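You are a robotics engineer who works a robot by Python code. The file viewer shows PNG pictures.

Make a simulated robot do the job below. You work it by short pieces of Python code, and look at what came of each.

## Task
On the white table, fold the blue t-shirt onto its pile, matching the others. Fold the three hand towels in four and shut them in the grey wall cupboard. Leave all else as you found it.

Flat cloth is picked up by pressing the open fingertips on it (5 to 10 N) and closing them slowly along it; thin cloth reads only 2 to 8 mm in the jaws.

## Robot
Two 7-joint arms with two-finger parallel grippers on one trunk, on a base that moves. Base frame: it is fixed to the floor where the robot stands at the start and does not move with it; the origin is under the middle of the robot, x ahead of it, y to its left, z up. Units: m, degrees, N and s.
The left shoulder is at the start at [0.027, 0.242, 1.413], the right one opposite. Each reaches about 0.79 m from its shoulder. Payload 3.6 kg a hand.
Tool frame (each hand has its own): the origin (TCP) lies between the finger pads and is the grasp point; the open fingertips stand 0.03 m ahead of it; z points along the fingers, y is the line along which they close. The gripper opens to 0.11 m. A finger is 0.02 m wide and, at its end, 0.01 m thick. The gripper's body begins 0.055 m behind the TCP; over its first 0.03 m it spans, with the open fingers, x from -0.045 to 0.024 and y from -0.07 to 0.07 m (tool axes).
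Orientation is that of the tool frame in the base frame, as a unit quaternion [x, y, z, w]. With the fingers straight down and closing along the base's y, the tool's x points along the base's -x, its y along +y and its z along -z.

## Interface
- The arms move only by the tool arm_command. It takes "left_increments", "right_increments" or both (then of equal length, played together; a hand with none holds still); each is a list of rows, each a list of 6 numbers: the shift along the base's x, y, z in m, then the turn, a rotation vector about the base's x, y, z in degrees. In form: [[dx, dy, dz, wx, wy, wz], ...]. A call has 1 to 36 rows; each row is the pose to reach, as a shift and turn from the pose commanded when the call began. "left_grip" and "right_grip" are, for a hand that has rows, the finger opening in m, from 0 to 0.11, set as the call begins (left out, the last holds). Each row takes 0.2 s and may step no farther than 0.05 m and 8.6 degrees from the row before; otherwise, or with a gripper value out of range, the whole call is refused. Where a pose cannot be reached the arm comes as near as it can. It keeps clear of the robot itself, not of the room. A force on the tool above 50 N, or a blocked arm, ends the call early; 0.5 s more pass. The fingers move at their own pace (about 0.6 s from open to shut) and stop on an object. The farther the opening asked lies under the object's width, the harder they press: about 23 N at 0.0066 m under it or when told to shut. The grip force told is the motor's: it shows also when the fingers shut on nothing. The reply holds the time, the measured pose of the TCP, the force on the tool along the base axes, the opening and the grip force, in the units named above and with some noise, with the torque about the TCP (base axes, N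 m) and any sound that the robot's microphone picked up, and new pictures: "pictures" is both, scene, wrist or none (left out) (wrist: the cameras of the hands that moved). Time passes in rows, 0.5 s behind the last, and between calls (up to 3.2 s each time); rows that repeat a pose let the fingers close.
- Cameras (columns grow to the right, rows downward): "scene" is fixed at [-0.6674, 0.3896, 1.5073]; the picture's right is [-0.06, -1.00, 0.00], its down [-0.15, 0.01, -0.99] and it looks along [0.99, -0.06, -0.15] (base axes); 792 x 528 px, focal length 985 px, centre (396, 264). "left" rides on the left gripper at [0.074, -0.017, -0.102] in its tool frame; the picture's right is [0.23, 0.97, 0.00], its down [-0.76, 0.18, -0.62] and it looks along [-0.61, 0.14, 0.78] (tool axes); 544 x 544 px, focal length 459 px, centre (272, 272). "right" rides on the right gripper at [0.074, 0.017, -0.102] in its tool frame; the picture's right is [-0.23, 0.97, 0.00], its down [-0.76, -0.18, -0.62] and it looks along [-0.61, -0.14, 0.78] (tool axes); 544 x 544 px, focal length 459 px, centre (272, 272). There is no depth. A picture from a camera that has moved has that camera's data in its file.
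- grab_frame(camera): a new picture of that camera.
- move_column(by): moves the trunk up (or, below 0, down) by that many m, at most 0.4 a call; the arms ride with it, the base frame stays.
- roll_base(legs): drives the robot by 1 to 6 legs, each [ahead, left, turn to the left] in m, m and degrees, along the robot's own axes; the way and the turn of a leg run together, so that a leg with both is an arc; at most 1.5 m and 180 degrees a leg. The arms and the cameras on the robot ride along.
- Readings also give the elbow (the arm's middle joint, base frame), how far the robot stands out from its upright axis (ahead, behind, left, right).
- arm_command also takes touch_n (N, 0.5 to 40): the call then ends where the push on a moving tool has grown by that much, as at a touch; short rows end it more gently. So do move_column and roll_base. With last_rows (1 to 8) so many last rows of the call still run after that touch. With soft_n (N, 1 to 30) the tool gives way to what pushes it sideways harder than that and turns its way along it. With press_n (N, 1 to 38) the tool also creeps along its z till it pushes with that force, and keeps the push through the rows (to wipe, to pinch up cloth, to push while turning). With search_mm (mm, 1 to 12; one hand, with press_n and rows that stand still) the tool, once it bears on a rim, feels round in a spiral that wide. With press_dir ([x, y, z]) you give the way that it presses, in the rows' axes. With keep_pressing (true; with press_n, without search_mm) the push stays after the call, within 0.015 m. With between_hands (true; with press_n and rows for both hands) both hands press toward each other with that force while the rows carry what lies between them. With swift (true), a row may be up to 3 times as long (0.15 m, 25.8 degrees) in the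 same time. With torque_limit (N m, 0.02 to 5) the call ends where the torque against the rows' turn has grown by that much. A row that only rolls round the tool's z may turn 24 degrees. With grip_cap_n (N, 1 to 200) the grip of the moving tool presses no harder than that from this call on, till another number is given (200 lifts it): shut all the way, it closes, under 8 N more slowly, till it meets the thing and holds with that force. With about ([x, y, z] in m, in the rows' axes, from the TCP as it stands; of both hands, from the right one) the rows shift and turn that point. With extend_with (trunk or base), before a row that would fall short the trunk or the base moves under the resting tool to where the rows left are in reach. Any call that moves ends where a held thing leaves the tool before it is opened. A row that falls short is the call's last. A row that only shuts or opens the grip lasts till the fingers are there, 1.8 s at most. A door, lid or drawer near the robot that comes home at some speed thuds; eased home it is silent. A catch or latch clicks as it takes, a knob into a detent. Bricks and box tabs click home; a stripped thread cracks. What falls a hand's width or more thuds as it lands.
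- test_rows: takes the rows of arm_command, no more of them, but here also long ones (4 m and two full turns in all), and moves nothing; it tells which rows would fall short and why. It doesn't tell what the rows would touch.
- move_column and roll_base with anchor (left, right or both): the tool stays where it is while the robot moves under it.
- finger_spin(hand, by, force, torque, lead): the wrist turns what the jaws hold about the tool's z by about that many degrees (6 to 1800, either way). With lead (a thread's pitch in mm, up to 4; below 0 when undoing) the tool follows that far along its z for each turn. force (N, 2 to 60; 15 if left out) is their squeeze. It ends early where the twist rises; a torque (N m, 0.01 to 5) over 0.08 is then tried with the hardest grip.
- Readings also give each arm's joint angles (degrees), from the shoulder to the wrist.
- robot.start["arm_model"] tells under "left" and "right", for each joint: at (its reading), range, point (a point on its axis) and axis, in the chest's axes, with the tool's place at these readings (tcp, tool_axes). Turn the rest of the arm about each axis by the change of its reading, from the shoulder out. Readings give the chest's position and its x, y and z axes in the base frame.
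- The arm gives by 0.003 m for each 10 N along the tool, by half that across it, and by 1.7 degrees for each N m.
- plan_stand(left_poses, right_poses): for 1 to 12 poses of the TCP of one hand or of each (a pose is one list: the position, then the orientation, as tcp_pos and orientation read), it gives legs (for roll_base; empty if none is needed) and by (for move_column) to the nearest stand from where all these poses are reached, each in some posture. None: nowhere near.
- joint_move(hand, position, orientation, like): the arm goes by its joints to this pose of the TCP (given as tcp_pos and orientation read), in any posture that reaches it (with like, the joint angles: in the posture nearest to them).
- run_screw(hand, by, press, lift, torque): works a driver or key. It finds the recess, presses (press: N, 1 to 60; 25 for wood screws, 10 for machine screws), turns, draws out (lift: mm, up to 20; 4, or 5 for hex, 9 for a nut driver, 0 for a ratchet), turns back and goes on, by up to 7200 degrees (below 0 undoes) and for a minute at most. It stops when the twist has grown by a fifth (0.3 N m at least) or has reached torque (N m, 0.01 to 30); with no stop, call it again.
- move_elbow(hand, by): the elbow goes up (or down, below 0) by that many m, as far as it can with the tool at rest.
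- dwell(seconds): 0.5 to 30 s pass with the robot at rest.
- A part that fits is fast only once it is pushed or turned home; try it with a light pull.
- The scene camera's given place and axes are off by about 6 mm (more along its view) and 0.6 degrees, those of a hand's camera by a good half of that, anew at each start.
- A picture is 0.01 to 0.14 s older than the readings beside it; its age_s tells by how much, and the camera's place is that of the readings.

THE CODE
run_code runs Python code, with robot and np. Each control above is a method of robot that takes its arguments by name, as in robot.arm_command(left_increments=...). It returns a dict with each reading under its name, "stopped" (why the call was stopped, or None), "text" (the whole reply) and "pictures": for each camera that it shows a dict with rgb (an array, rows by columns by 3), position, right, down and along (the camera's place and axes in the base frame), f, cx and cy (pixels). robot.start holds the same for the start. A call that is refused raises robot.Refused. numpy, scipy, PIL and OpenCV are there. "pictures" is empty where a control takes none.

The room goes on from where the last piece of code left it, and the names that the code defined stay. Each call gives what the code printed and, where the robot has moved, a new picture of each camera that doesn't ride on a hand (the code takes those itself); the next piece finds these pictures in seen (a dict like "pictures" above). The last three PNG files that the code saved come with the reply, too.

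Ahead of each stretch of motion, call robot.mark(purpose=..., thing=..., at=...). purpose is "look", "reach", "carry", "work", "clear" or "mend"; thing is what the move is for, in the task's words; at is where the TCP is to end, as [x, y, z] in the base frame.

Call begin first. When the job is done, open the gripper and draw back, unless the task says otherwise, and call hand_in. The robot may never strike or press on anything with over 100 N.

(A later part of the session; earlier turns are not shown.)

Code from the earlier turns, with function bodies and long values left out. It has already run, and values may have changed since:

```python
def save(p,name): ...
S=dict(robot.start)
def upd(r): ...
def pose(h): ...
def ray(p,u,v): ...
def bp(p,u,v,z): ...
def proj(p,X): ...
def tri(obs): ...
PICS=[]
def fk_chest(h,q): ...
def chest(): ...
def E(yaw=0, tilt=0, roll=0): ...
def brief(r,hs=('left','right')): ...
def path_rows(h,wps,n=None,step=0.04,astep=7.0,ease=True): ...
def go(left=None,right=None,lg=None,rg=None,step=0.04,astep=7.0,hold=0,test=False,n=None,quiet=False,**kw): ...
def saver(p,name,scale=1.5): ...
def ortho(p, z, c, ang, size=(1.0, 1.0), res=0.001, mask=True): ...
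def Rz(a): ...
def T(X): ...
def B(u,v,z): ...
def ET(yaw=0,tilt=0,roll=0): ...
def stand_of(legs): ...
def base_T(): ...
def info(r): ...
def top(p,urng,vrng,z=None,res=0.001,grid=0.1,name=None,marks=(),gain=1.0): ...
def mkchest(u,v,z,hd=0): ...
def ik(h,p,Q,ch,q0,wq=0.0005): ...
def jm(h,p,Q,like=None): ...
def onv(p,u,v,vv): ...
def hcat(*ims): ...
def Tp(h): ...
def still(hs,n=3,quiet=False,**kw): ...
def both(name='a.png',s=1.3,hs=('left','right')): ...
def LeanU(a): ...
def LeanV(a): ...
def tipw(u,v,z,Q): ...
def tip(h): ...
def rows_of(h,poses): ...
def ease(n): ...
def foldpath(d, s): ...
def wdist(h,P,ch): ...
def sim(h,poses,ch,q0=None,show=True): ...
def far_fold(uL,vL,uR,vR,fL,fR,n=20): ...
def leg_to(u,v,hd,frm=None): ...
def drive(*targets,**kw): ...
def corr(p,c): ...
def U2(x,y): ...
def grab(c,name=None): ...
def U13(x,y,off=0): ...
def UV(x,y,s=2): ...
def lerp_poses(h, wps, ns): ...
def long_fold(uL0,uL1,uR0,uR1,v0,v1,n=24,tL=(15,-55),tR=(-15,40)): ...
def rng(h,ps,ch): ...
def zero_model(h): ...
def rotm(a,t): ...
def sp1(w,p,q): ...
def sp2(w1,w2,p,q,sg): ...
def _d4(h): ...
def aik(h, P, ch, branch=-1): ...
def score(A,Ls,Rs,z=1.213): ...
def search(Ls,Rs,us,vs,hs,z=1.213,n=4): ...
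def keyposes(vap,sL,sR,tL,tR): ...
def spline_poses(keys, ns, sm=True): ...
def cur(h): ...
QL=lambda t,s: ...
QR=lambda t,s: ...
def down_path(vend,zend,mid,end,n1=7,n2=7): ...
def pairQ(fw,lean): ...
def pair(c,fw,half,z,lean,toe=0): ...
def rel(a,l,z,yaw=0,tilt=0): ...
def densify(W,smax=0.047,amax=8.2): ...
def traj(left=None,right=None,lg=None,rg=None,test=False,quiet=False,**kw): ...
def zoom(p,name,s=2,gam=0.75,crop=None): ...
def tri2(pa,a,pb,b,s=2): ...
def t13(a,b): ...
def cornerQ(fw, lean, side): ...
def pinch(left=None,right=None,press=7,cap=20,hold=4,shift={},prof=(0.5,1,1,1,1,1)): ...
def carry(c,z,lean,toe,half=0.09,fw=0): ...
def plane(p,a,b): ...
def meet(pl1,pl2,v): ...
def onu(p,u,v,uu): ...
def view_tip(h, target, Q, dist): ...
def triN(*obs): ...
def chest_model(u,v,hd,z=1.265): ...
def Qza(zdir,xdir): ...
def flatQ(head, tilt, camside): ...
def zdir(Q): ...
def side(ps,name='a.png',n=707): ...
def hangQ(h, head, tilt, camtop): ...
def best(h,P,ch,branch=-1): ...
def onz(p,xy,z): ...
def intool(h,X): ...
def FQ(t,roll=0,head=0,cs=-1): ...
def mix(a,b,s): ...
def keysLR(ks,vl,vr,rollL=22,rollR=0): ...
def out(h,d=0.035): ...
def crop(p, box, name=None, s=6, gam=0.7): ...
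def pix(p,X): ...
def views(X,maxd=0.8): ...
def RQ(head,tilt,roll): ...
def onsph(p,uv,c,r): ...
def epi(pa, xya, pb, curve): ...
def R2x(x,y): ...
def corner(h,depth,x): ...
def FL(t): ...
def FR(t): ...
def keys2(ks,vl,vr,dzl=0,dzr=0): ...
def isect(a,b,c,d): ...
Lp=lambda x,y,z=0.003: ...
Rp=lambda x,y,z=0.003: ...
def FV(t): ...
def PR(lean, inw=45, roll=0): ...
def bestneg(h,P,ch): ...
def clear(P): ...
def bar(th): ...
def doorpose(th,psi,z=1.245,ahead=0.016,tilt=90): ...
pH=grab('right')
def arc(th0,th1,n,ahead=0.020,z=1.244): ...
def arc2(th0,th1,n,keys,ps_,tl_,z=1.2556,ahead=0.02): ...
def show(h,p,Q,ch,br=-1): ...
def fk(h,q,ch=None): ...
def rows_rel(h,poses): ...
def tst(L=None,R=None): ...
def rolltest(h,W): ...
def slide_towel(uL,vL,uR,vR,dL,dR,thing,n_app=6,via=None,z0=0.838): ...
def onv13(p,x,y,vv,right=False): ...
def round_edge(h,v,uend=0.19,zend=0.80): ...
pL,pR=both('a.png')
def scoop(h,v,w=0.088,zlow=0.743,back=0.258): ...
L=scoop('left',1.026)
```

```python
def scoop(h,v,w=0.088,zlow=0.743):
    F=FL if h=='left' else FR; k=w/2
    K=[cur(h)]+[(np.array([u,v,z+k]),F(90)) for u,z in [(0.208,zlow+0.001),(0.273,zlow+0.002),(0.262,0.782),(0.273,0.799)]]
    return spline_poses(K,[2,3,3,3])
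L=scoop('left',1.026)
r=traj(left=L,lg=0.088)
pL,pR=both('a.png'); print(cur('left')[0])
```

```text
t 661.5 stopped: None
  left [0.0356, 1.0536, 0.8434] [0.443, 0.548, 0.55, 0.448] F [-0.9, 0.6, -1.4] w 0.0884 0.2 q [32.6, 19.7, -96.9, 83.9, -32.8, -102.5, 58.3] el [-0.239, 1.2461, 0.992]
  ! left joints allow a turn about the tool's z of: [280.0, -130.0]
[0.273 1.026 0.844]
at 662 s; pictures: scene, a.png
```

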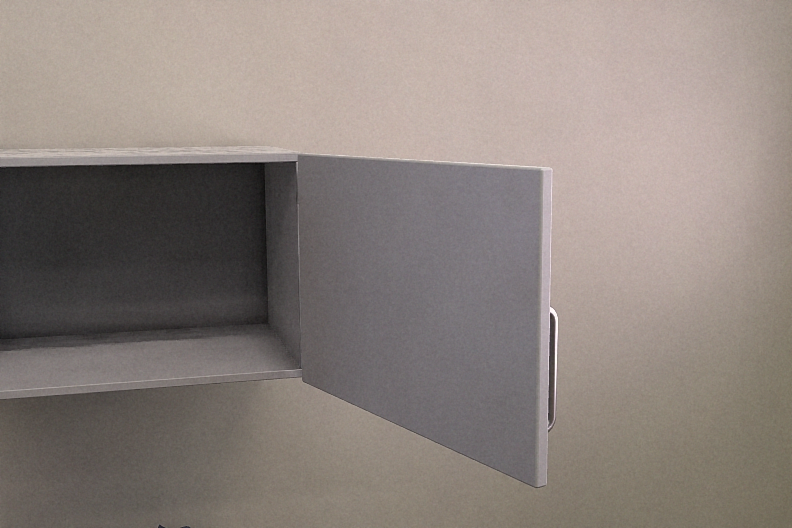

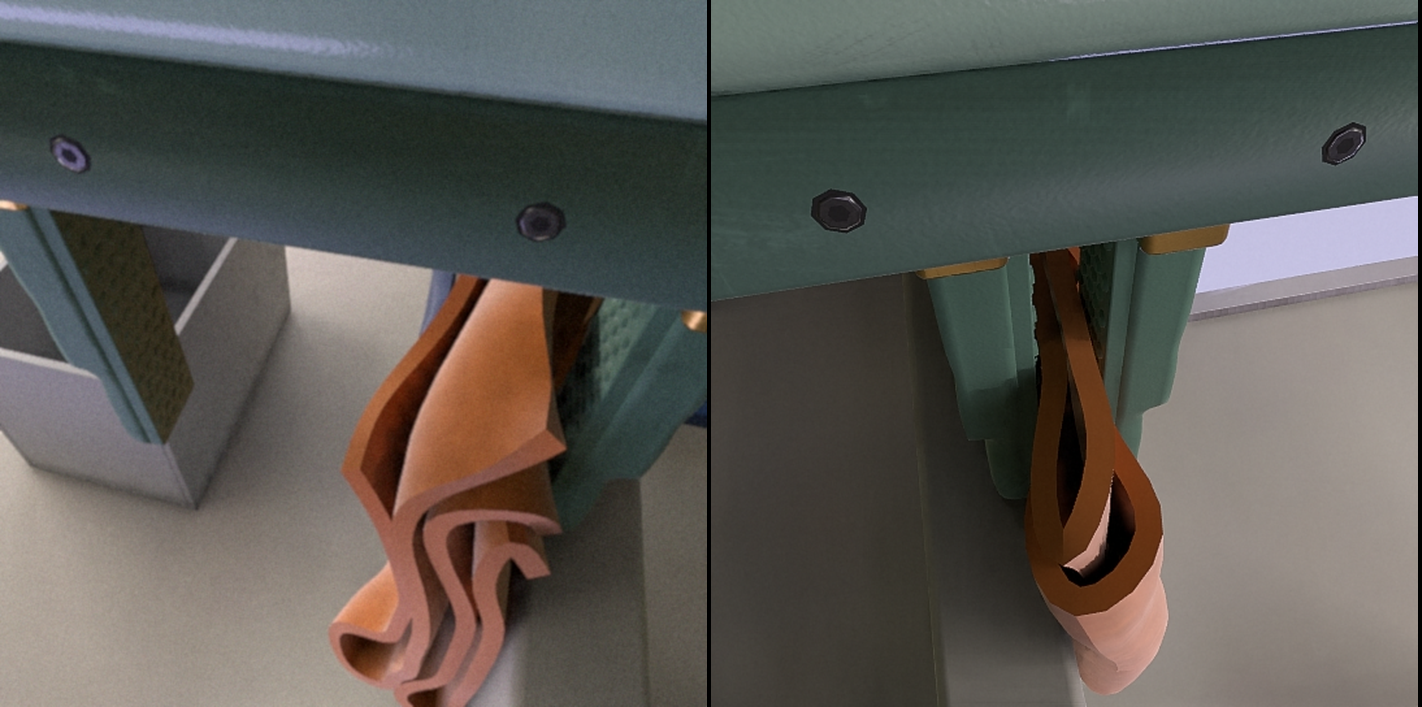

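```python
for nm,vv,pts in [('L4',1.058,[(350,470),(395,530),(410,600),(400,640)]),('L3',1.055,[(555,445),(480,475),(410,505),(415,600),(425,650)]),('L2',1.056,[(555,528),(490,515),(435,530),(460,620)]),('L1',1.059,[(545,570),(520,550),(490,580),(490,650)])]:
    print(nm,[tuple(onv13(pL,*xy,vv)[[0,2]]) for xy in pts])
zoom(pL,'z.png')
```

```text
L4 [(np.float64(0.219), np.float64(0.834)), (np.float64(0.237), np.float64(0.827)), (np.float64(0.273), np.float64(0.822)), (np.float64(0.309), np.float64(0.822))]
L3 [(np.float64(0.207), np.float64(0.809)), (np.float64(0.218), np.float64(0.816)), (np.float64(0.233), np.float64(0.825)), (np.float64(0.282), np.float64(0.821)), (np.float64(0.327), np.float64(0.815))]
L2 [(np.float64(0.228), np.float64(0.803)), (np.float64(0.228), np.float64(0.813)), (np.float64(0.238), np.float64(0.82)), (np.float64(0.286), np.float64(0.81))]
L1 [(np.float64(0.237), np.float64(0.803)), (np.float64(0.232), np.float64(0.808)), (np.float64(0.247), np.float64(0.809)), (np.float64(0.293), np.float64(0.802))]
at 662 s; pictures: z.png
```

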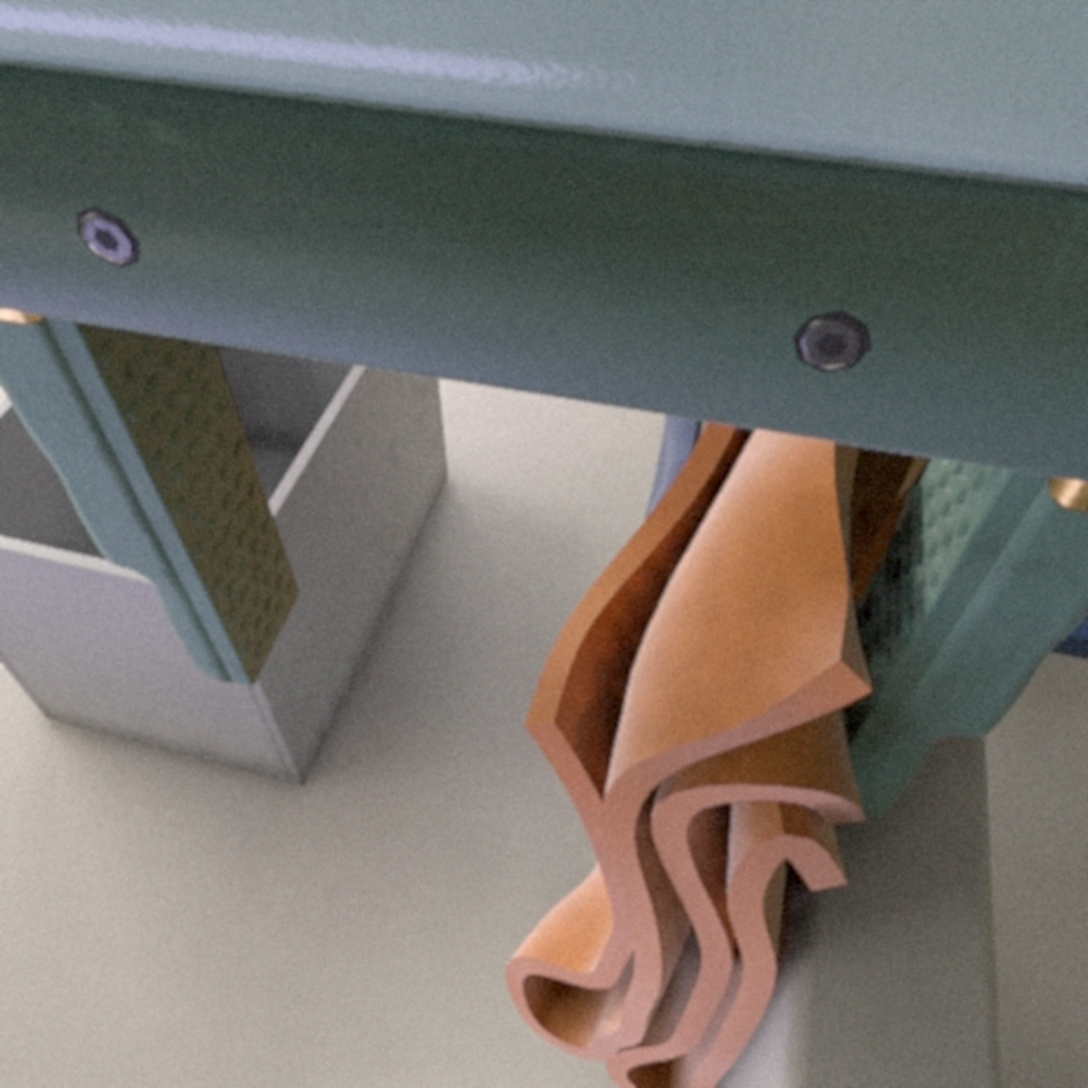

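```python
L=spline_poses([cur('left'),(np.array([0.254,1.026,0.842]),FL(90))],[3])
r=traj(left=L)
pL=grab('left'); zoom(pL,'z.png'); print(cur('left')[0])
```

```text
t 662.7 stopped: None
  left [0.0166, 1.0499, 0.8422] [0.449, 0.547, 0.546, 0.448] F [-0.9, 1.1, -1.1] w 0.0884 0.1 q [30.7, 20.8, -97.2, 86.4, -33.7, -103.8, 57.7] el [-0.25, 1.2502, 0.989]
  ! left joints allow a turn about the tool's z of: [280.0, -130.0]
[0.254 1.026 0.842]
at 663 s; pictures: scene, z.png
```

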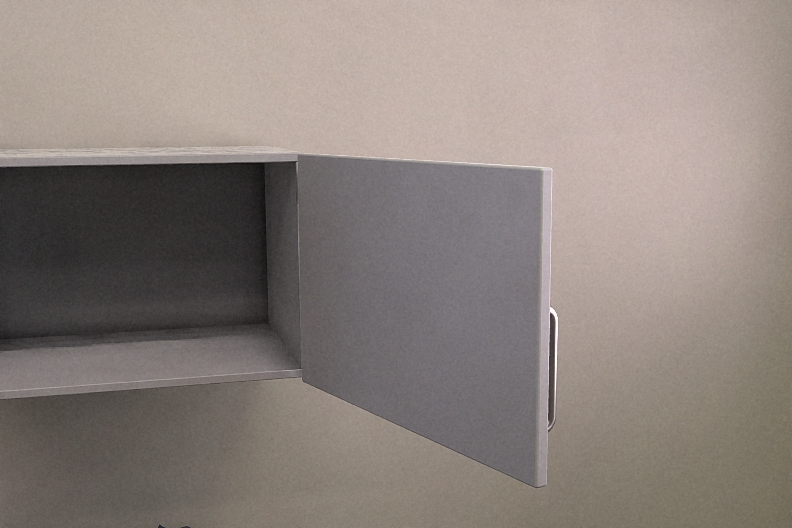

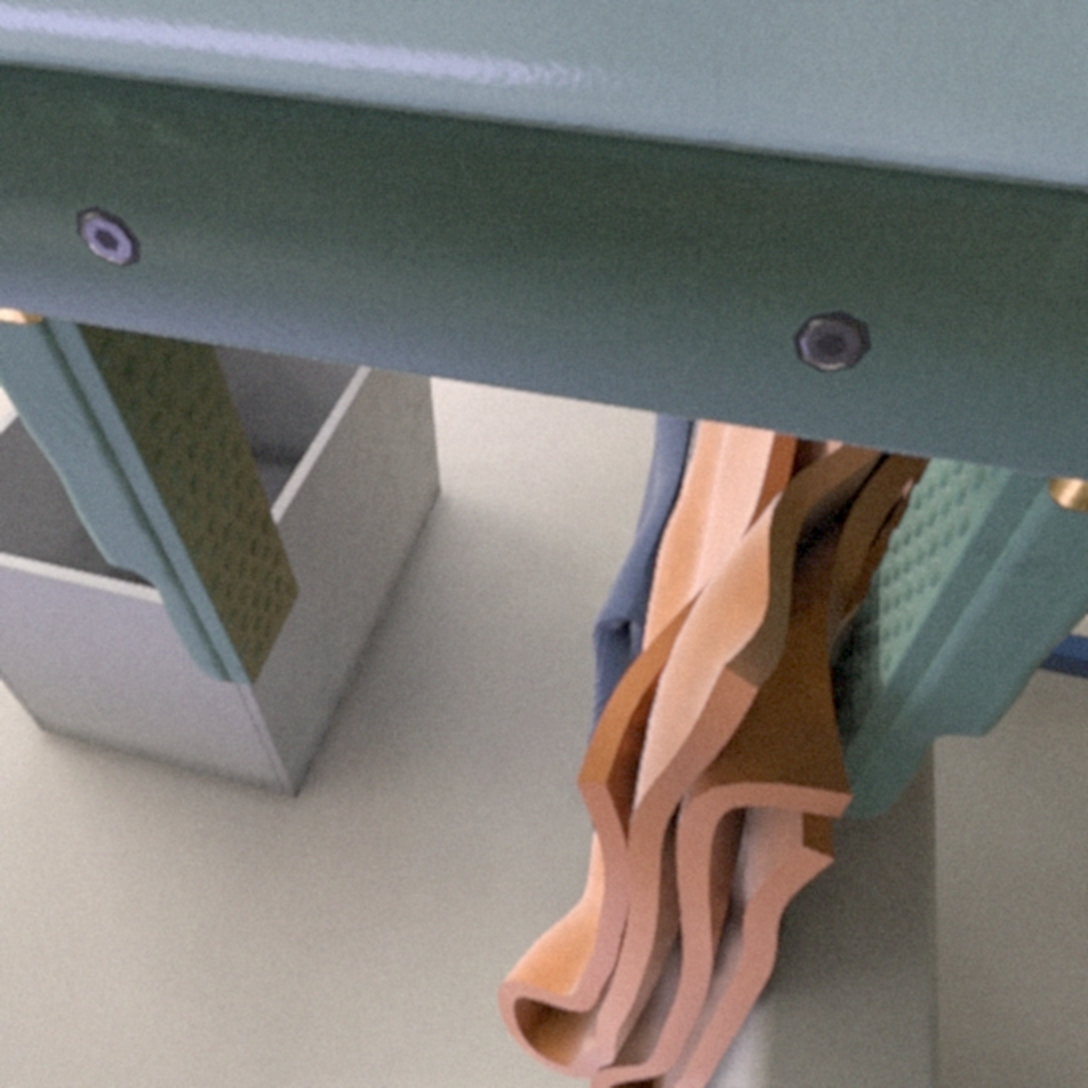

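```python
for vv in (1.052,1.055,1.058):
    print(vv,'L4',np.round(onv(pL,*UV(592,785),vv),3),'L3',np.round(onv(pL,*UV(738,680),vv),3),'L2',np.round(onv(pL,*UV(848,802),vv),3),'L1',np.round(onv(pL,*UV(820,858),vv),3))
print(cur('left')[0], [pix(pL,(u,1.026,0.826)) for u in (0.22,0.235,0.25)])
for z in (0.822,0.826,0.83): print(z,[np.round(onz(pL,xy,z),3) for xy in [(592,785),(630,690),(690,615),(765,500),(785,440)]])
```

```text
1.052 L4 [0.226 1.052 0.828] L3 [0.197 1.052 0.816] L2 [0.216 1.052 0.801] L1 [0.233 1.052 0.801]
1.055 L4 [0.219 1.055 0.828] L3 [0.192 1.055 0.816] L2 [0.21  1.055 0.803] L1 [0.225 1.055 0.802]
1.058 L4 [0.212 1.058 0.828] L3 [0.187 1.058 0.817] L2 [0.204 1.058 0.804] L1 [0.218 1.058 0.804]
[0.254 1.026 0.842] [(650, 583), (641, 645), (634, 697)]
0.822 [array([0.097, 1.108, 0.822]), array([0.075, 1.124, 0.822]), array([0.166, 1.067, 0.822]), array([0.136, 1.086, 0.822]), array([0.134, 1.086, 0.822])]
0.826 [array([0.179, 1.073, 0.826]), array([0.223, 1.04 , 0.826]), array([0.036, 1.157, 0.826]), array([0.1  , 1.119, 0.826]), array([0.103, 1.118, 0.826])]
0.83 [array([0.261, 1.037, 0.83 ]), array([0.371, 0.956, 0.83 ]), array([-0.094,  1.247,  0.83 ]), array([0.063, 1.152, 0.83 ]), array([0.073, 1.15 , 0.83 ])]
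at 663 s; pictures: none, as the robot has not moved
```

```python
L=spline_poses([cur('left'),(np.array([0.256,1.026,0.808]),FL(90))],[3]); L=L+[L[-1]]*2
r=traj(left=L,lg=0.0,grip_cap_n=22)
pL,pR=both('a.png'); print(cur('left')[0])
```

```text
t 664.5 stopped: None
  left [0.0186, 1.0506, 0.8075] [0.449, 0.547, 0.546, 0.448] F [-0.9, 0.8, -1.4] w 0.0096 22.8 q [29.9, 17.0, -98.9, 75.7, -34.8, -102.6, 64.1] el [-0.248, 1.2289, 0.9833]
  ! left joints allow a turn about the tool's z of: [280.0, -120.0]
[0.256 1.026 0.807]
at 665 s; pictures: scene, a.png
```

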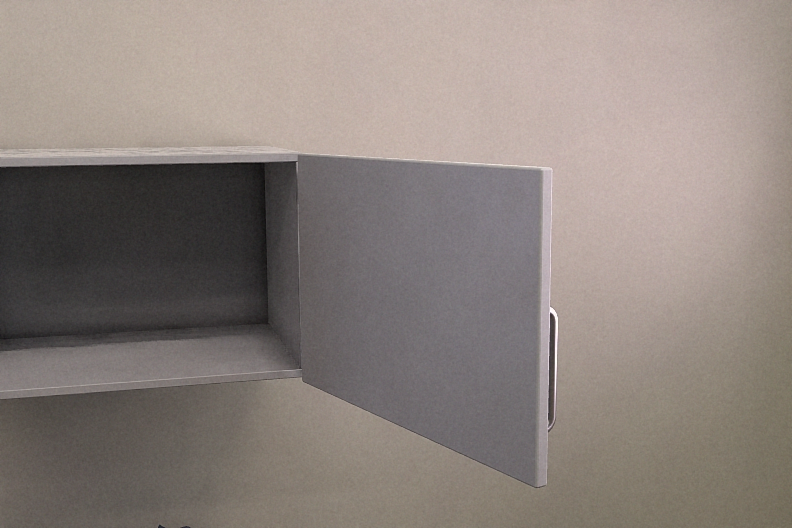

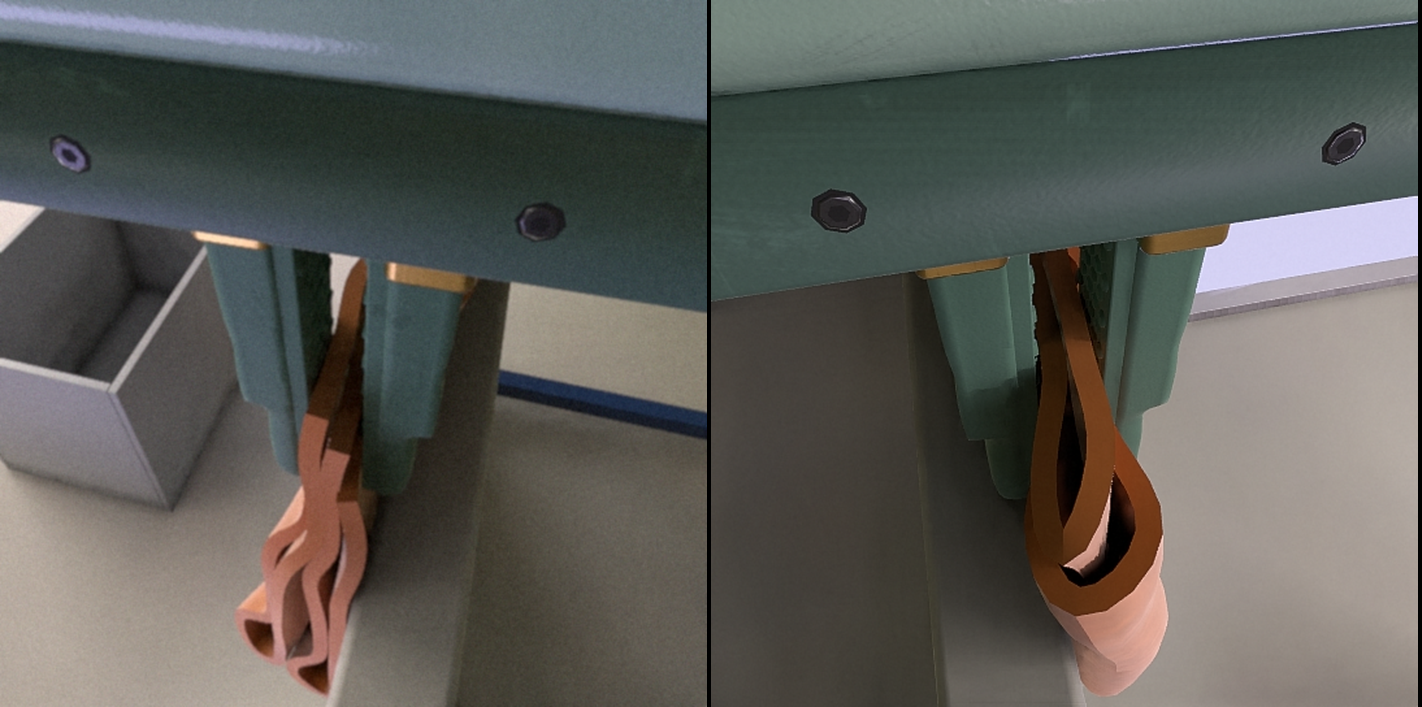

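```python
def pairp(u,v,z,hd=0,t=90,hs=0.079,du=-0.008):
    c,s=np.cos(np.radians(hd)),np.sin(np.radians(hd))
    o=np.array([c*du/2-s*hs,s*du/2+c*hs,0]); C=np.array([u,v,z])
    return (C+o,flatQ(hd,t,1)),(C-o,flatQ(hd,t,-1))
def pairtraj(keys,ns):
    L=spline_poses([cur('left')]+[k[0] for k in keys],ns); R=spline_poses([cur('right')]+[k[1] for k in keys],ns)
    return L,R
def carry_rel(bgoal,goal):
    """hand-pair centre and heading now, such that after driving to bgoal it stands at goal (u,v), heading 0"""
    b,h=base_T(); d=np.array(goal)-np.array(bgoal[:2]); a=np.radians(h-bgoal[2])
    d=np.array([np.cos(a)*d[0]-np.sin(a)*d[1],np.sin(a)*d[0]+np.cos(a)*d[1]])
    return b+d,h-bgoal[2]
BG=(0.10,0.68,-8)
cc,hd=carry_rel(BG,(0.635,0.526)); print(cc,hd)
L,R=pairtraj([pairp(0.315,0.945,0.94,1),pairp(cc[0],cc[1],1.32,hd)],[7,12])
traj(left=L,right=R,test=True)
```

```text
[0.377 0.874] 8.4
20 every row is in reach
at 665 s; pictures: scene
```

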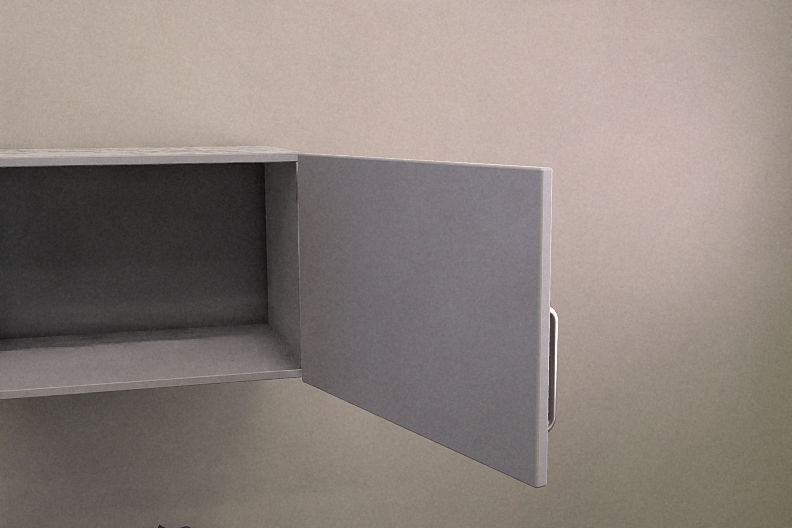

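```python
L,R=pairtraj([pairp(0.270,0.947,0.85,0,du=-0.014),pairp(0.315,0.94,0.98,1),pairp(cc[0],cc[1],1.32,hd)],[4,4,11])
robot.mark(purpose="carry",thing="orange hand towel",at=[float(x) for x in B(0.77,0.447,1.20)])
r=traj(left=L,right=R)
pL,pR=both('a.png'); print(cur('left')[0],cur('right')[0],T(np.array(S['right_elbow'])),T(np.array(S['left_elbow'])))
```

```text
t 669.7 stopped: None
  left [0.1385, 0.9934, 1.3205] [0.407, 0.577, 0.58, 0.406] F [-1.1, 1.0, -1.8] w 0.0096 22.9 q [67.3, -5.0, -55.3, 111.6, 16.3, -130.7, 3.6] el [-0.072, 1.1479, 1.134]
  right [0.1997, 0.8478, 1.3197] [-0.575, 0.408, -0.407, 0.58] F [-1.0, 1.4, -1.9] w 0.0107 21.1 q [81.9, 46.3, -63.0, 129.8, 35.5, -89.2, 6.8] el [0.0081, 0.5121, 1.223]
  ! left joints allow a turn about the tool's z of: [240.0, -100.0]
  ! right joints allow a turn about the tool's z of: [220.0, -230.0]
[0.362 0.951 1.321] [0.393 0.796 1.32 ] [0.109 0.5   1.223] [0.156 1.139 1.134]
at 670 s; pictures: scene, a.png
```

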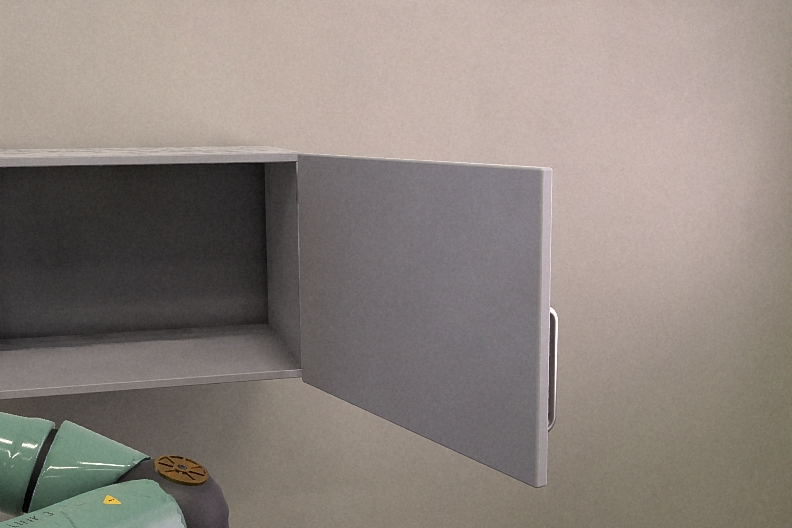

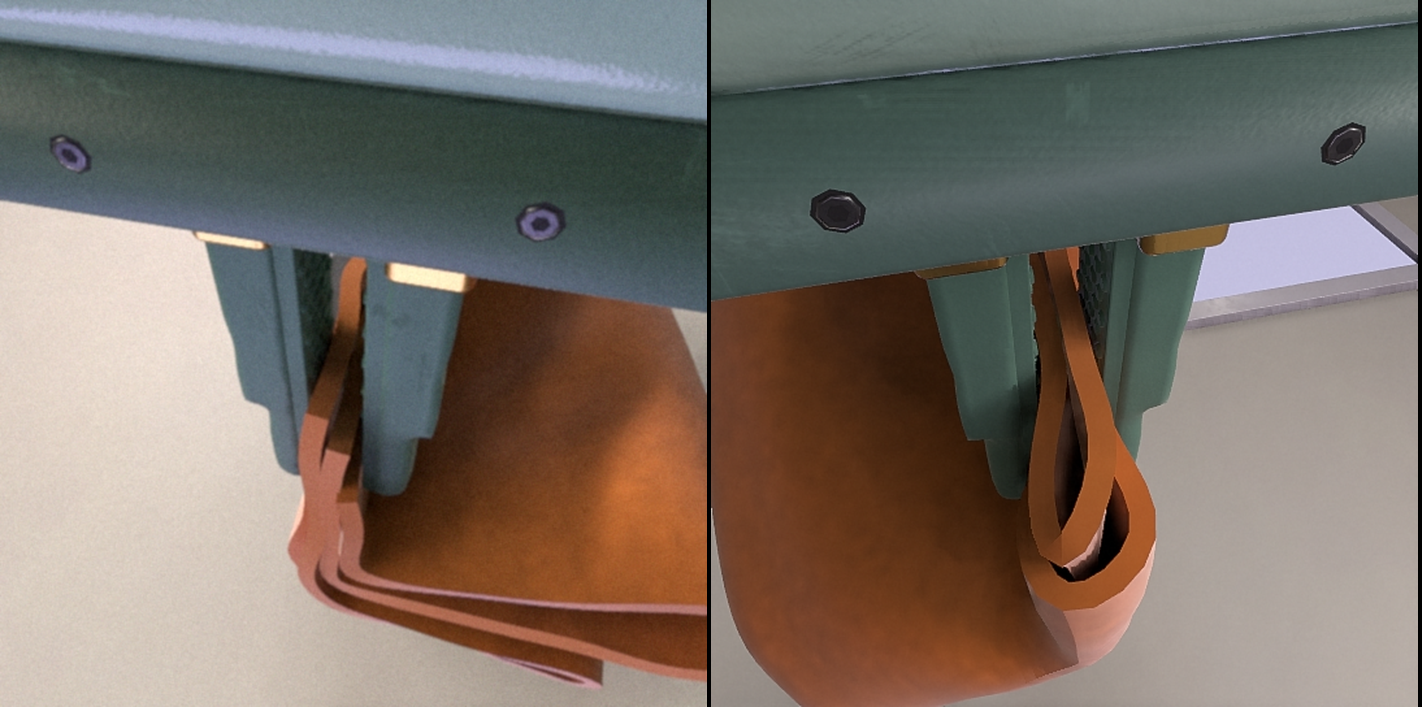

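```python
def ray(p,x,y):
    d=np.array(p['along'])+np.array(p['right'])*(x-p['cx'])/p['f']+np.array(p['down'])*(y-p['cy'])/p['f']
    o=T(np.array(p['position'])); return o, T(np.array(p['position'])+d)-o
def rawz(p,x,y,z):
    o,d=ray(p,x,y); return o+d*(z-o[2])/d[2]
ps=seen['scene']
print(rawz(ps,537,487,1.153),rawz(ps,547,485,1.153),rawz(ps,303,381,1.153))
DA=np.array([0.695,0.312]); DB=np.array([0.248,0.156])
def door_dist(X):
    d=DB-DA; s=np.clip((X[:2]-DA)@d/(d@d),0,1); h=np.linalg.norm(X[:2]-(DA+s*d)); dz=max(1.153-X[2],X[2]-1.456,0)
    return np.hypot(h,dz)
def armclear(P,ch,q3):
    a=aik('right',tipw(*P[0],P[1]),ch,branch=-1)
    m=np.where((a[1]>-5)&(np.abs(a[0][:,0]-80)<100))[0]
    if len(m)==0: return None
    i=m[np.argmin(np.abs(a[0][m,2]-q3))]; q=a[0][i]; f=fk('right',q,ch)
    sh=T(ch[0]+ch[1]@np.array([0.0195,-0.242,0]))
    pts=[sh+(f['el']-sh)*s for s in np.linspace(0,1,8)]+[f['el']+(f['wr']-f['el'])*s for s in np.linspace(0,1,8)]
    return min(door_dist(x) for x in pts),a[1][i],f['el']
for bs in [(0.10,0.68,-8),(0.10,0.72,-10),(0.12,0.74,-12),(0.11,0.76,-16),(0.07,0.68,-8)]:
    ch=chest_model(*bs); print(bs)
    for nm,P in [('pre',pairp(0.635,0.526,1.32)),('pre2',pairp(0.70,0.526,1.32)),('deep',pairp(0.875,0.526,1.30)),('down',pairp(0.80,0.526,1.19,t=62)),('out',pairp(0.72,0.526,1.21,t=68))]:
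        o=[armclear(P[1],ch,q3) for q3 in (-75,-60,-35)]
        bl=best('left',tipw(*P[0][0],P[0][1]),ch)
        print('  ',nm,[None if x is None else (round(float(x[0]),3),int(x[1])) for x in o],'left',None if bl is None else (int(bl[0]),int(bl[1][3])))
```

```text
[0.259 0.151 1.153] [0.262 0.14  1.153] [0.692 0.305 1.153]
(0.1, 0.68, -8)
   pre [(0.008, 35), (0.016, 35), (0.074, 35)] left (28, 111)
   pre2 [(0.02, 66), (0.031, 62), (0.089, 48)] left (32, 101)
   deep [(0.096, 35), (0.107, 36), (0.14, 30)] left (24, 54)
   down [(0.064, 51), (0.077, 47), (0.125, 36)] left (29, 72)
   out [(0.029, 62), (0.042, 58), (0.107, 45)] left (33, 94)
(0.1, 0.72, -10)
   pre [(0.038, 40), (0.044, 40), (0.083, 40)] left (24, 105)
   pre2 [(0.05, 62), (0.058, 64), (0.104, 52)] left (28, 94)
   deep [(0.128, 28), (0.137, 30), (0.14, 32)] left (18, 46)
   down [(0.094, 52), (0.105, 49), (0.148, 38)] left (24, 65)
   out [(0.059, 65), (0.07, 61), (0.122, 48)] left (28, 88)
(0.12, 0.74, -12)
   pre [(0.049, 35), (0.053, 35), (0.085, 35)] left (21, 105)
   pre2 [(0.058, 60), (0.065, 62), (0.106, 55)] left (26, 95)
   deep [(0.126, 29), (0.136, 30), (0.14, 33)] left (20, 53)
   down [(0.097, 54), (0.108, 50), (0.151, 40)] left (25, 69)
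   out [(0.065, 64), (0.075, 63), (0.125, 51)] left (27, 90)
(0.11, 0.76, -16)
   pre [(0.078, 52), (0.083, 52), (0.118, 52)] left (22, 102)
   pre2 [(0.088, 52), (0.096, 55), (0.138, 50)] left (27, 93)
   deep [(0.14, 18), (0.14, 20), (0.14, 24)] left (22, 51)
   down [(0.134, 47), (0.145, 44), (0.156, 34)] left (26, 67)
   out [(0.097, 58), (0.107, 58), (0.156, 45)] left (28, 88)
(0.07, 0.68, -8)
   pre [(0.023, 51), (0.032, 51), (0.09, 51)] left (31, 107)
   pre2 [(0.038, 63), (0.049, 59), (0.105, 45)] left (32, 95)
   deep [(0.136, 26), (0.14, 27), (0.14, 26)] left (18, 39)
   down [(0.092, 46), (0.104, 43), (0.146, 33)] left (26, 62)
   out [(0.049, 59), (0.062, 55), (0.122, 42)] left (32, 88)
at 670 s; pictures: none, as the robot has not moved
```

```python
print(robot.start.get('stands out'))
c=[]
for i,p in enumerate(PICS):
    o=T(np.array(p['position'])); al=T(np.array(p['position'])+np.array(p['along']))-o
    if o[0]>-0.3 and al[2]<-0.5 and al[0]<-0.25: c.append((i,np.round(o,2),np.round(al,2)))
for x in c: print(x)
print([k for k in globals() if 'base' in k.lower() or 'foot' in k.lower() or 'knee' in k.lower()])
```

```text
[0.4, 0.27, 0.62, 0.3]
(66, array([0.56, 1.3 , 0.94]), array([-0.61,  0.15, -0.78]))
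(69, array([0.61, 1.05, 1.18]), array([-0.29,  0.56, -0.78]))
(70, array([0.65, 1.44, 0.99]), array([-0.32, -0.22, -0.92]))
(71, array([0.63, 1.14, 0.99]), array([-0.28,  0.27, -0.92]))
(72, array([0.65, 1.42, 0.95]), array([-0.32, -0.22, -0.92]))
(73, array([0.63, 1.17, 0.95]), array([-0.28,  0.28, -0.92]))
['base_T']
at 670 s; pictures: none, as the robot has not moved
```

```python
def after_drive(X,bg):
    b,h=base_T(); a=np.radians(bg[2]-h); d=np.array(X[:2])-b
    return np.array([bg[0]+np.cos(a)*d[0]-np.sin(a)*d[1],bg[1]+np.sin(a)*d[0]+np.cos(a)*d[1],X[2]])
for bs in [(0.095,0.735,-14),(0.10,0.74,-15),(0.09,0.72,-13)]:
    ch=chest_model(*bs); e=after_drive(T(np.array(S['right_elbow'])),bs)
    print(bs,'elbow',np.round(e,3),round(door_dist(e),3),'tips',np.round(after_drive(cur('left')[0],bs),3),np.round(after_drive(cur('right')[0],bs),3))
    for nm,P in [('pre2',pairp(0.70,0.526,1.32)),('deep',pairp(0.87,0.526,1.30)),('down',pairp(0.80,0.526,1.19,t=62)),('out',pairp(0.72,0.526,1.21,t=68))]:
        o=[armclear(P[1],ch,q3) for q3 in (-75,-60,-35)]
        bl=best('left',tipw(*P[0][0],P[0][1]),ch); br=best('right',tipw(*P[1][0],P[1][1]),ch)
        print('  ',nm,[None if x is None else (round(float(x[0]),3),int(x[1])) for x in o],'q4 left',int(bl[1][3]),'right',int(br[1][3]))
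```

```text
(0.095, 0.735, -14) elbow [0.258 0.231 1.223] 0.067 tips [0.615 0.604 1.321] [0.607 0.447 1.32 ]
   pre2 [(0.073, 56), (0.082, 58), (0.13, 47)] q4 left 94 right 107
   deep [(0.141, 21), (0.141, 23), (0.141, 25)] q4 left 51 right 49
   down [(0.124, 45), (0.135, 42), (0.156, 32)] q4 left 67 right 69
   out [(0.083, 60), (0.095, 56), (0.148, 43)] q4 left 89 right 98
(0.1, 0.74, -15) elbow [0.255 0.233 1.223] 0.071 tips [0.618 0.6   1.321] [0.607 0.443 1.32 ]
   pre2 [(0.076, 55), (0.085, 58), (0.133, 47)] q4 left 95 right 107
   deep [(0.141, 20), (0.141, 22), (0.141, 25)] q4 left 53 right 49
   down [(0.126, 45), (0.137, 42), (0.156, 32)] q4 left 68 right 69
   out [(0.086, 59), (0.098, 56), (0.151, 43)] q4 left 90 right 98
(0.09, 0.72, -13) elbow [0.262 0.219 1.223] 0.055 tips [0.612 0.598 1.321] [0.607 0.441 1.32 ]
   pre2 [(0.063, 59), (0.073, 59), (0.124, 46)] q4 left 96 right 107
   deep [(0.141, 23), (0.141, 24), (0.141, 26)] q4 left 51 right 49
   down [(0.115, 45), (0.127, 42), (0.156, 32)] q4 left 67 right 69
   out [(0.073, 59), (0.086, 55), (0.142, 42)] q4 left 90 right 98
at 670 s; pictures: none, as the robot has not moved
```

```python
BG=(0.10,0.765,-17)
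ch=chest_model(*BG); e=after_drive(T(np.array(S['right_elbow'])),BG); print(np.round(e,3),door_dist(e))
P=pairp(0.865,0.526,1.30)
print([int(best(h,tipw(*p[0],p[1]),ch)[1][3]) for h,p in zip(('left','right'),P)])
drive(BG)
pL,pR=both('a.png'); print(cur('left')[0],cur('right')[0],T(np.array(S['right_elbow'])))
```

```text
[0.237 0.253 1.223] 0.09534419196311046
[51, 45]
t 674.4 stopped: None
  left [0.4454, 0.7199, 1.3208] [0.489, 0.51, 0.513, 0.488] F [-1.1, 0.7, -1.2] w 0.0096 23.1 q [67.3, -5.0, -55.3, 111.7, 16.3, -130.8, 3.6] el [0.2898, 0.9289, 1.134]
  right [0.4609, 0.5621, 1.3203] [-0.511, 0.487, -0.487, 0.515] F [-0.7, 1.7, -1.9] w 0.0107 20.8 q [82.0, 46.7, -62.9, 129.9, 35.8, -88.5, 6.3] el [0.179, 0.295, 1.2229]
base (array([0.097, 0.766]), -16.7) stands out [0.57, 0.31, 0.3, 0.52]
[0.609 0.613 1.321] [0.593 0.456 1.32 ] [0.234 0.254 1.223]
at 675 s; pictures: scene, a.png
```

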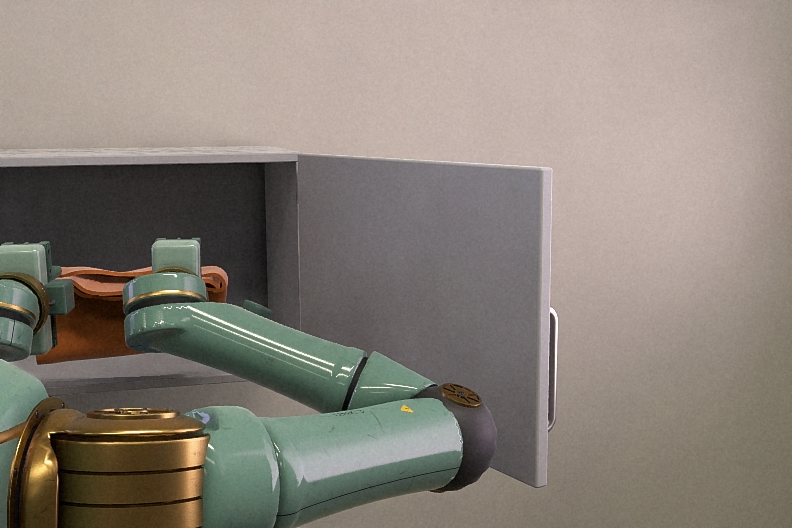

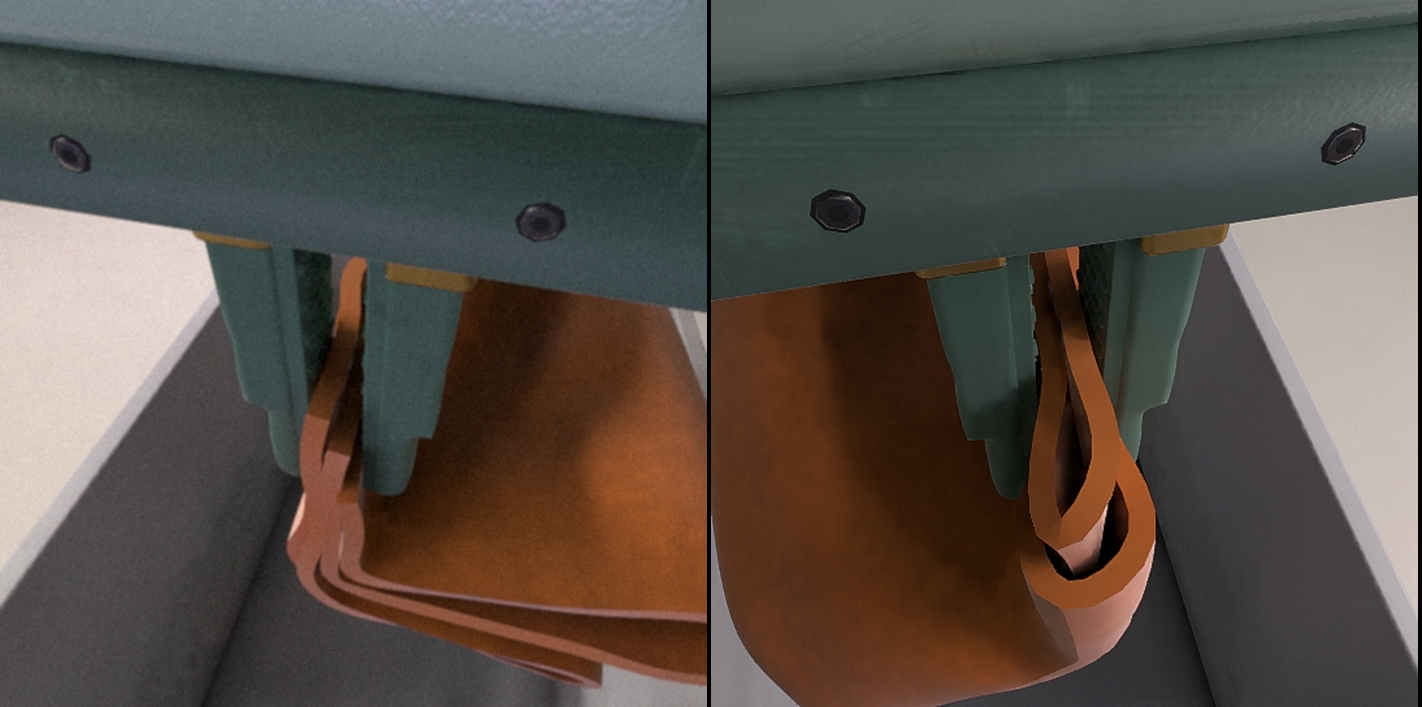

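```python
ps=seen['scene']
for uu in (0.64,0.66): print(uu,[np.round(onu(ps,*xy,uu),3) for xy in [(38,364),(140,353),(228,290),(270,310)]])
# left end of the towel in the left tool's own side plane
def onplane(p,xy,X0,n):
    o,d=ray(p,*xy); return o+d*((np.array(X0)-o)@n)/(d@n)
tl=cur('left')[0]; hdv=np.radians(-8.6); n=np.array([-np.sin(hdv),np.cos(hdv),0]); f=np.array([np.cos(hdv),np.sin(hdv),0])
for off in (0.030,0.034):
    X0=tl+off*n
    print(off,[(round(float((X-tl)@f),3),round(float(X[2]-tl[2]),3)) for X in [onplane(pL,U13(*xy),X0,n) for xy in [(355,560),(400,585),(550,605),(705,610),(450,620),(705,675),(598,683)]]])
# ceiling front edge and floor front edge seen by the hand cameras
print([np.round(onu(pL,*U13(*xy),0.708),3) for xy in [(225,300),(0,605)]],[np.round(onu(pR,*U13(xy[0]-711,xy[1]),0.708),3) for xy in [(1225,260),(1415,690)]])
```

```text
0.64 [array([[ 0.64 ,  1.731,  2.725],
       [-3.286,  0.305,  1.304]]), array([[ 0.64 ,  1.731,  2.725],
       [-3.17 ,  0.121,  1.313]]), array([[ 0.64 ,  1.731,  2.725],
       [-3.089, -0.045,  1.364]]), array([[ 0.64 ,  1.731,  2.725],
       [-3.032, -0.118,  1.348]])]
0.66 [array([[ 0.66 ,  1.751,  2.745],
       [-3.331,  0.302,  1.301]]), array([[ 0.66 ,  1.751,  2.745],
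       [-3.213,  0.115,  1.31 ]]), array([[ 0.66 ,  1.751,  2.745],
       [-3.13 , -0.054,  1.362]]), array([[ 0.66 ,  1.751,  2.745],
       [-3.072, -0.128,  1.345]])]
0.03 [(-0.012, -0.01), (-0.003, -0.02), (-0.011, -0.048), (-0.025, -0.069), (0.014, -0.032), (0.01, -0.085), (0.037, -0.071)]
0.034 [(-0.023, -0.011), (-0.015, -0.02), (-0.023, -0.045), (-0.036, -0.064), (-0.001, -0.031), (-0.004, -0.078), (0.02, -0.066)]
[array([[0.708, 0.918, 1.518],
       [0.656, 0.395, 1.362]]), array([[0.708, 0.918, 1.518],
       [0.816, 0.519, 1.409]])] [array([[0.708, 0.655, 1.555],
       [0.869, 0.728, 1.388]]), array([[0.708, 0.655, 1.555],
       [0.97 , 0.122, 1.423]])]
at 675 s; pictures: none, as the robot has not moved
```

```python
rayT=ray
def rawz(p,x,y,z):
    o,d=rayT(p,x,y); return o+d*(z-o[2])/d[2]
def onplane(p,xy,X0,n):
    o,d=rayT(p,*xy); return o+d*((np.array(X0)-o)@n)/(d@n)
def ray(p,u,v):
    d=np.array(p['along'])+np.array(p['right'])*(u-p['cx'])/p['f']+np.array(p['down'])*(v-p['cy'])/p['f']
    return d/np.linalg.norm(d)
print(np.round(onu(pH,*UV(586,594),0.695),3),'expect [0.695 0.757 1.154]')
print(triN((pH,(586,594)),(PICS[210],(391,866)),(PICS[208],(288,868))),'expect [0.69 0.752 1.156]')
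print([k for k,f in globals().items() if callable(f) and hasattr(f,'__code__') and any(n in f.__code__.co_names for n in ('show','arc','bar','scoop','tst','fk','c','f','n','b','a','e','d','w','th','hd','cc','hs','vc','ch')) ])
for uu in (0.63,0.65): print(uu,[np.round(onu(ps,*xy,uu),3) for xy in [(38,364),(140,353),(228,290),(270,310)]])
print([np.round(onu(pL,*U13(*xy),0.708),3) for xy in [(225,300),(0,605)]],[np.round(onu(pR,*U13(xy[0]-711,xy[1]),0.708),3) for xy in [(1225,260),(1415,690)]])
for off in (0.022,0.026):
    X0=tl+off*n
    print(off,[(round(float((X-tl)@f),3),round(float(X[2]-tl[2]),3)) for X in [onplane(pL,U13(*xy),X0,n) for xy in [(355,560),(400,585),(550,605),(705,610),(450,620),(705,675),(598,683)]]])
```

```text
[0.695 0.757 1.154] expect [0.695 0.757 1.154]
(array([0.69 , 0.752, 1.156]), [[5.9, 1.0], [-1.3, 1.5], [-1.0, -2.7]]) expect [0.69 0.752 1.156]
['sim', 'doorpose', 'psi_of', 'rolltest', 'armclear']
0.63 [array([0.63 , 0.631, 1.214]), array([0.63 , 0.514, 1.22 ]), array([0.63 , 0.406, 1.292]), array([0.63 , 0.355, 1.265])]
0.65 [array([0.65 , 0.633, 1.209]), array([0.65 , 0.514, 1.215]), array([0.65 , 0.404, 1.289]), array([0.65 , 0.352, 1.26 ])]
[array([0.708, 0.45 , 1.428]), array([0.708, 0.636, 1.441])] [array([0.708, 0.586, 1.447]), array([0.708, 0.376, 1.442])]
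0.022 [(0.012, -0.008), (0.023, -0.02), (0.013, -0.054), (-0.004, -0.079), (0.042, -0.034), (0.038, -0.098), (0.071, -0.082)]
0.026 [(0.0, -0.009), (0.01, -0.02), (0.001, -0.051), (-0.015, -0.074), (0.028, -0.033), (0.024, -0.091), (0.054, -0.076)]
at 675 s; pictures: none, as the robot has not moved
```

```python
VC=0.528; ZF=1.165
def lay_keys(zf,ud=0.878,uf=0.800,**k):
    return [pairp(ud-0.006,VC,zf+0.098,0,90,**k),pairp(ud-0.036,VC,zf+0.074,0,82,**k),pairp(uf+0.016,VC,zf+0.048,0,67,**k),pairp(uf,VC,zf+0.027,0,52,**k)]
Kin=[pairp(0.72,VC,1.318,-1),pairp(0.878,VC,1.292,0)]
L,R=pairtraj(Kin+lay_keys(ZF),[6,7,3,3,3,4])
traj(left=L,right=R,test=True)
```

```text
27 every row is in reach
at 675 s; pictures: scene
```

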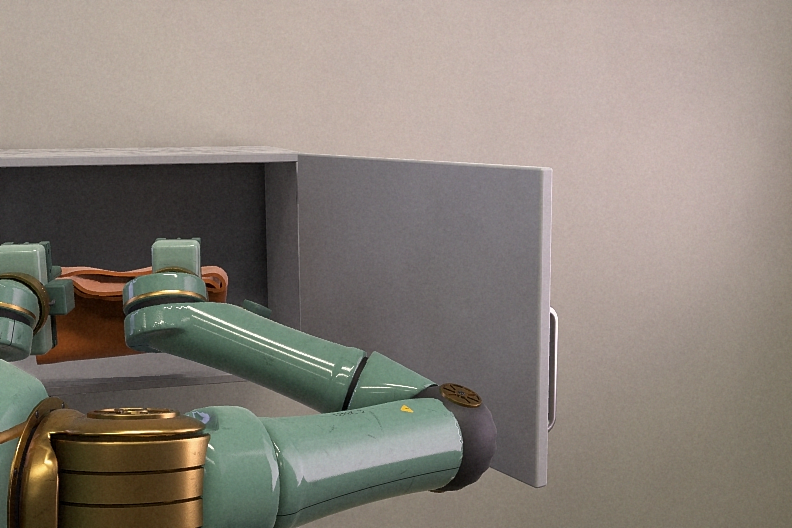

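```python
L,R=pairtraj(Kin,[6,8])
r=traj(left=L,right=R)
pL,pR=both('a.png'); print(cur('left')[0],cur('right')[0],T(np.array(S['right_elbow'])),door_dist(T(np.array(S['right_elbow']))))
```

```text
t 678.1 stopped: None
  left [0.7081, 0.7614, 1.2919] [0.447, 0.548, 0.547, 0.448] F [-1.6, 0.9, -1.1] w 0.0096 22.9 q [89.5, -5.1, -67.1, 42.6, 5.2, -72.7, 7.5] el [0.3169, 0.923, 1.246]
  right [0.7465, 0.6078, 1.2907] [-0.546, 0.448, -0.448, 0.548] F [-0.6, 1.6, -2.0] w 0.0107 20.4 q [94.6, 5.5, -78.9, 32.4, 23.0, -12.9, -26.5] el [0.281, 0.494, 1.268]
  ! left joints allow a turn about the tool's z of: [200.0, -190.0]
  ! right joints allow a turn about the tool's z of: [320.0, -260.0]
[0.875 0.606 1.292] [0.882 0.448 1.291] [0.373 0.429 1.268] 0.21626191539942494
at 678 s; pictures: scene, a.png
```

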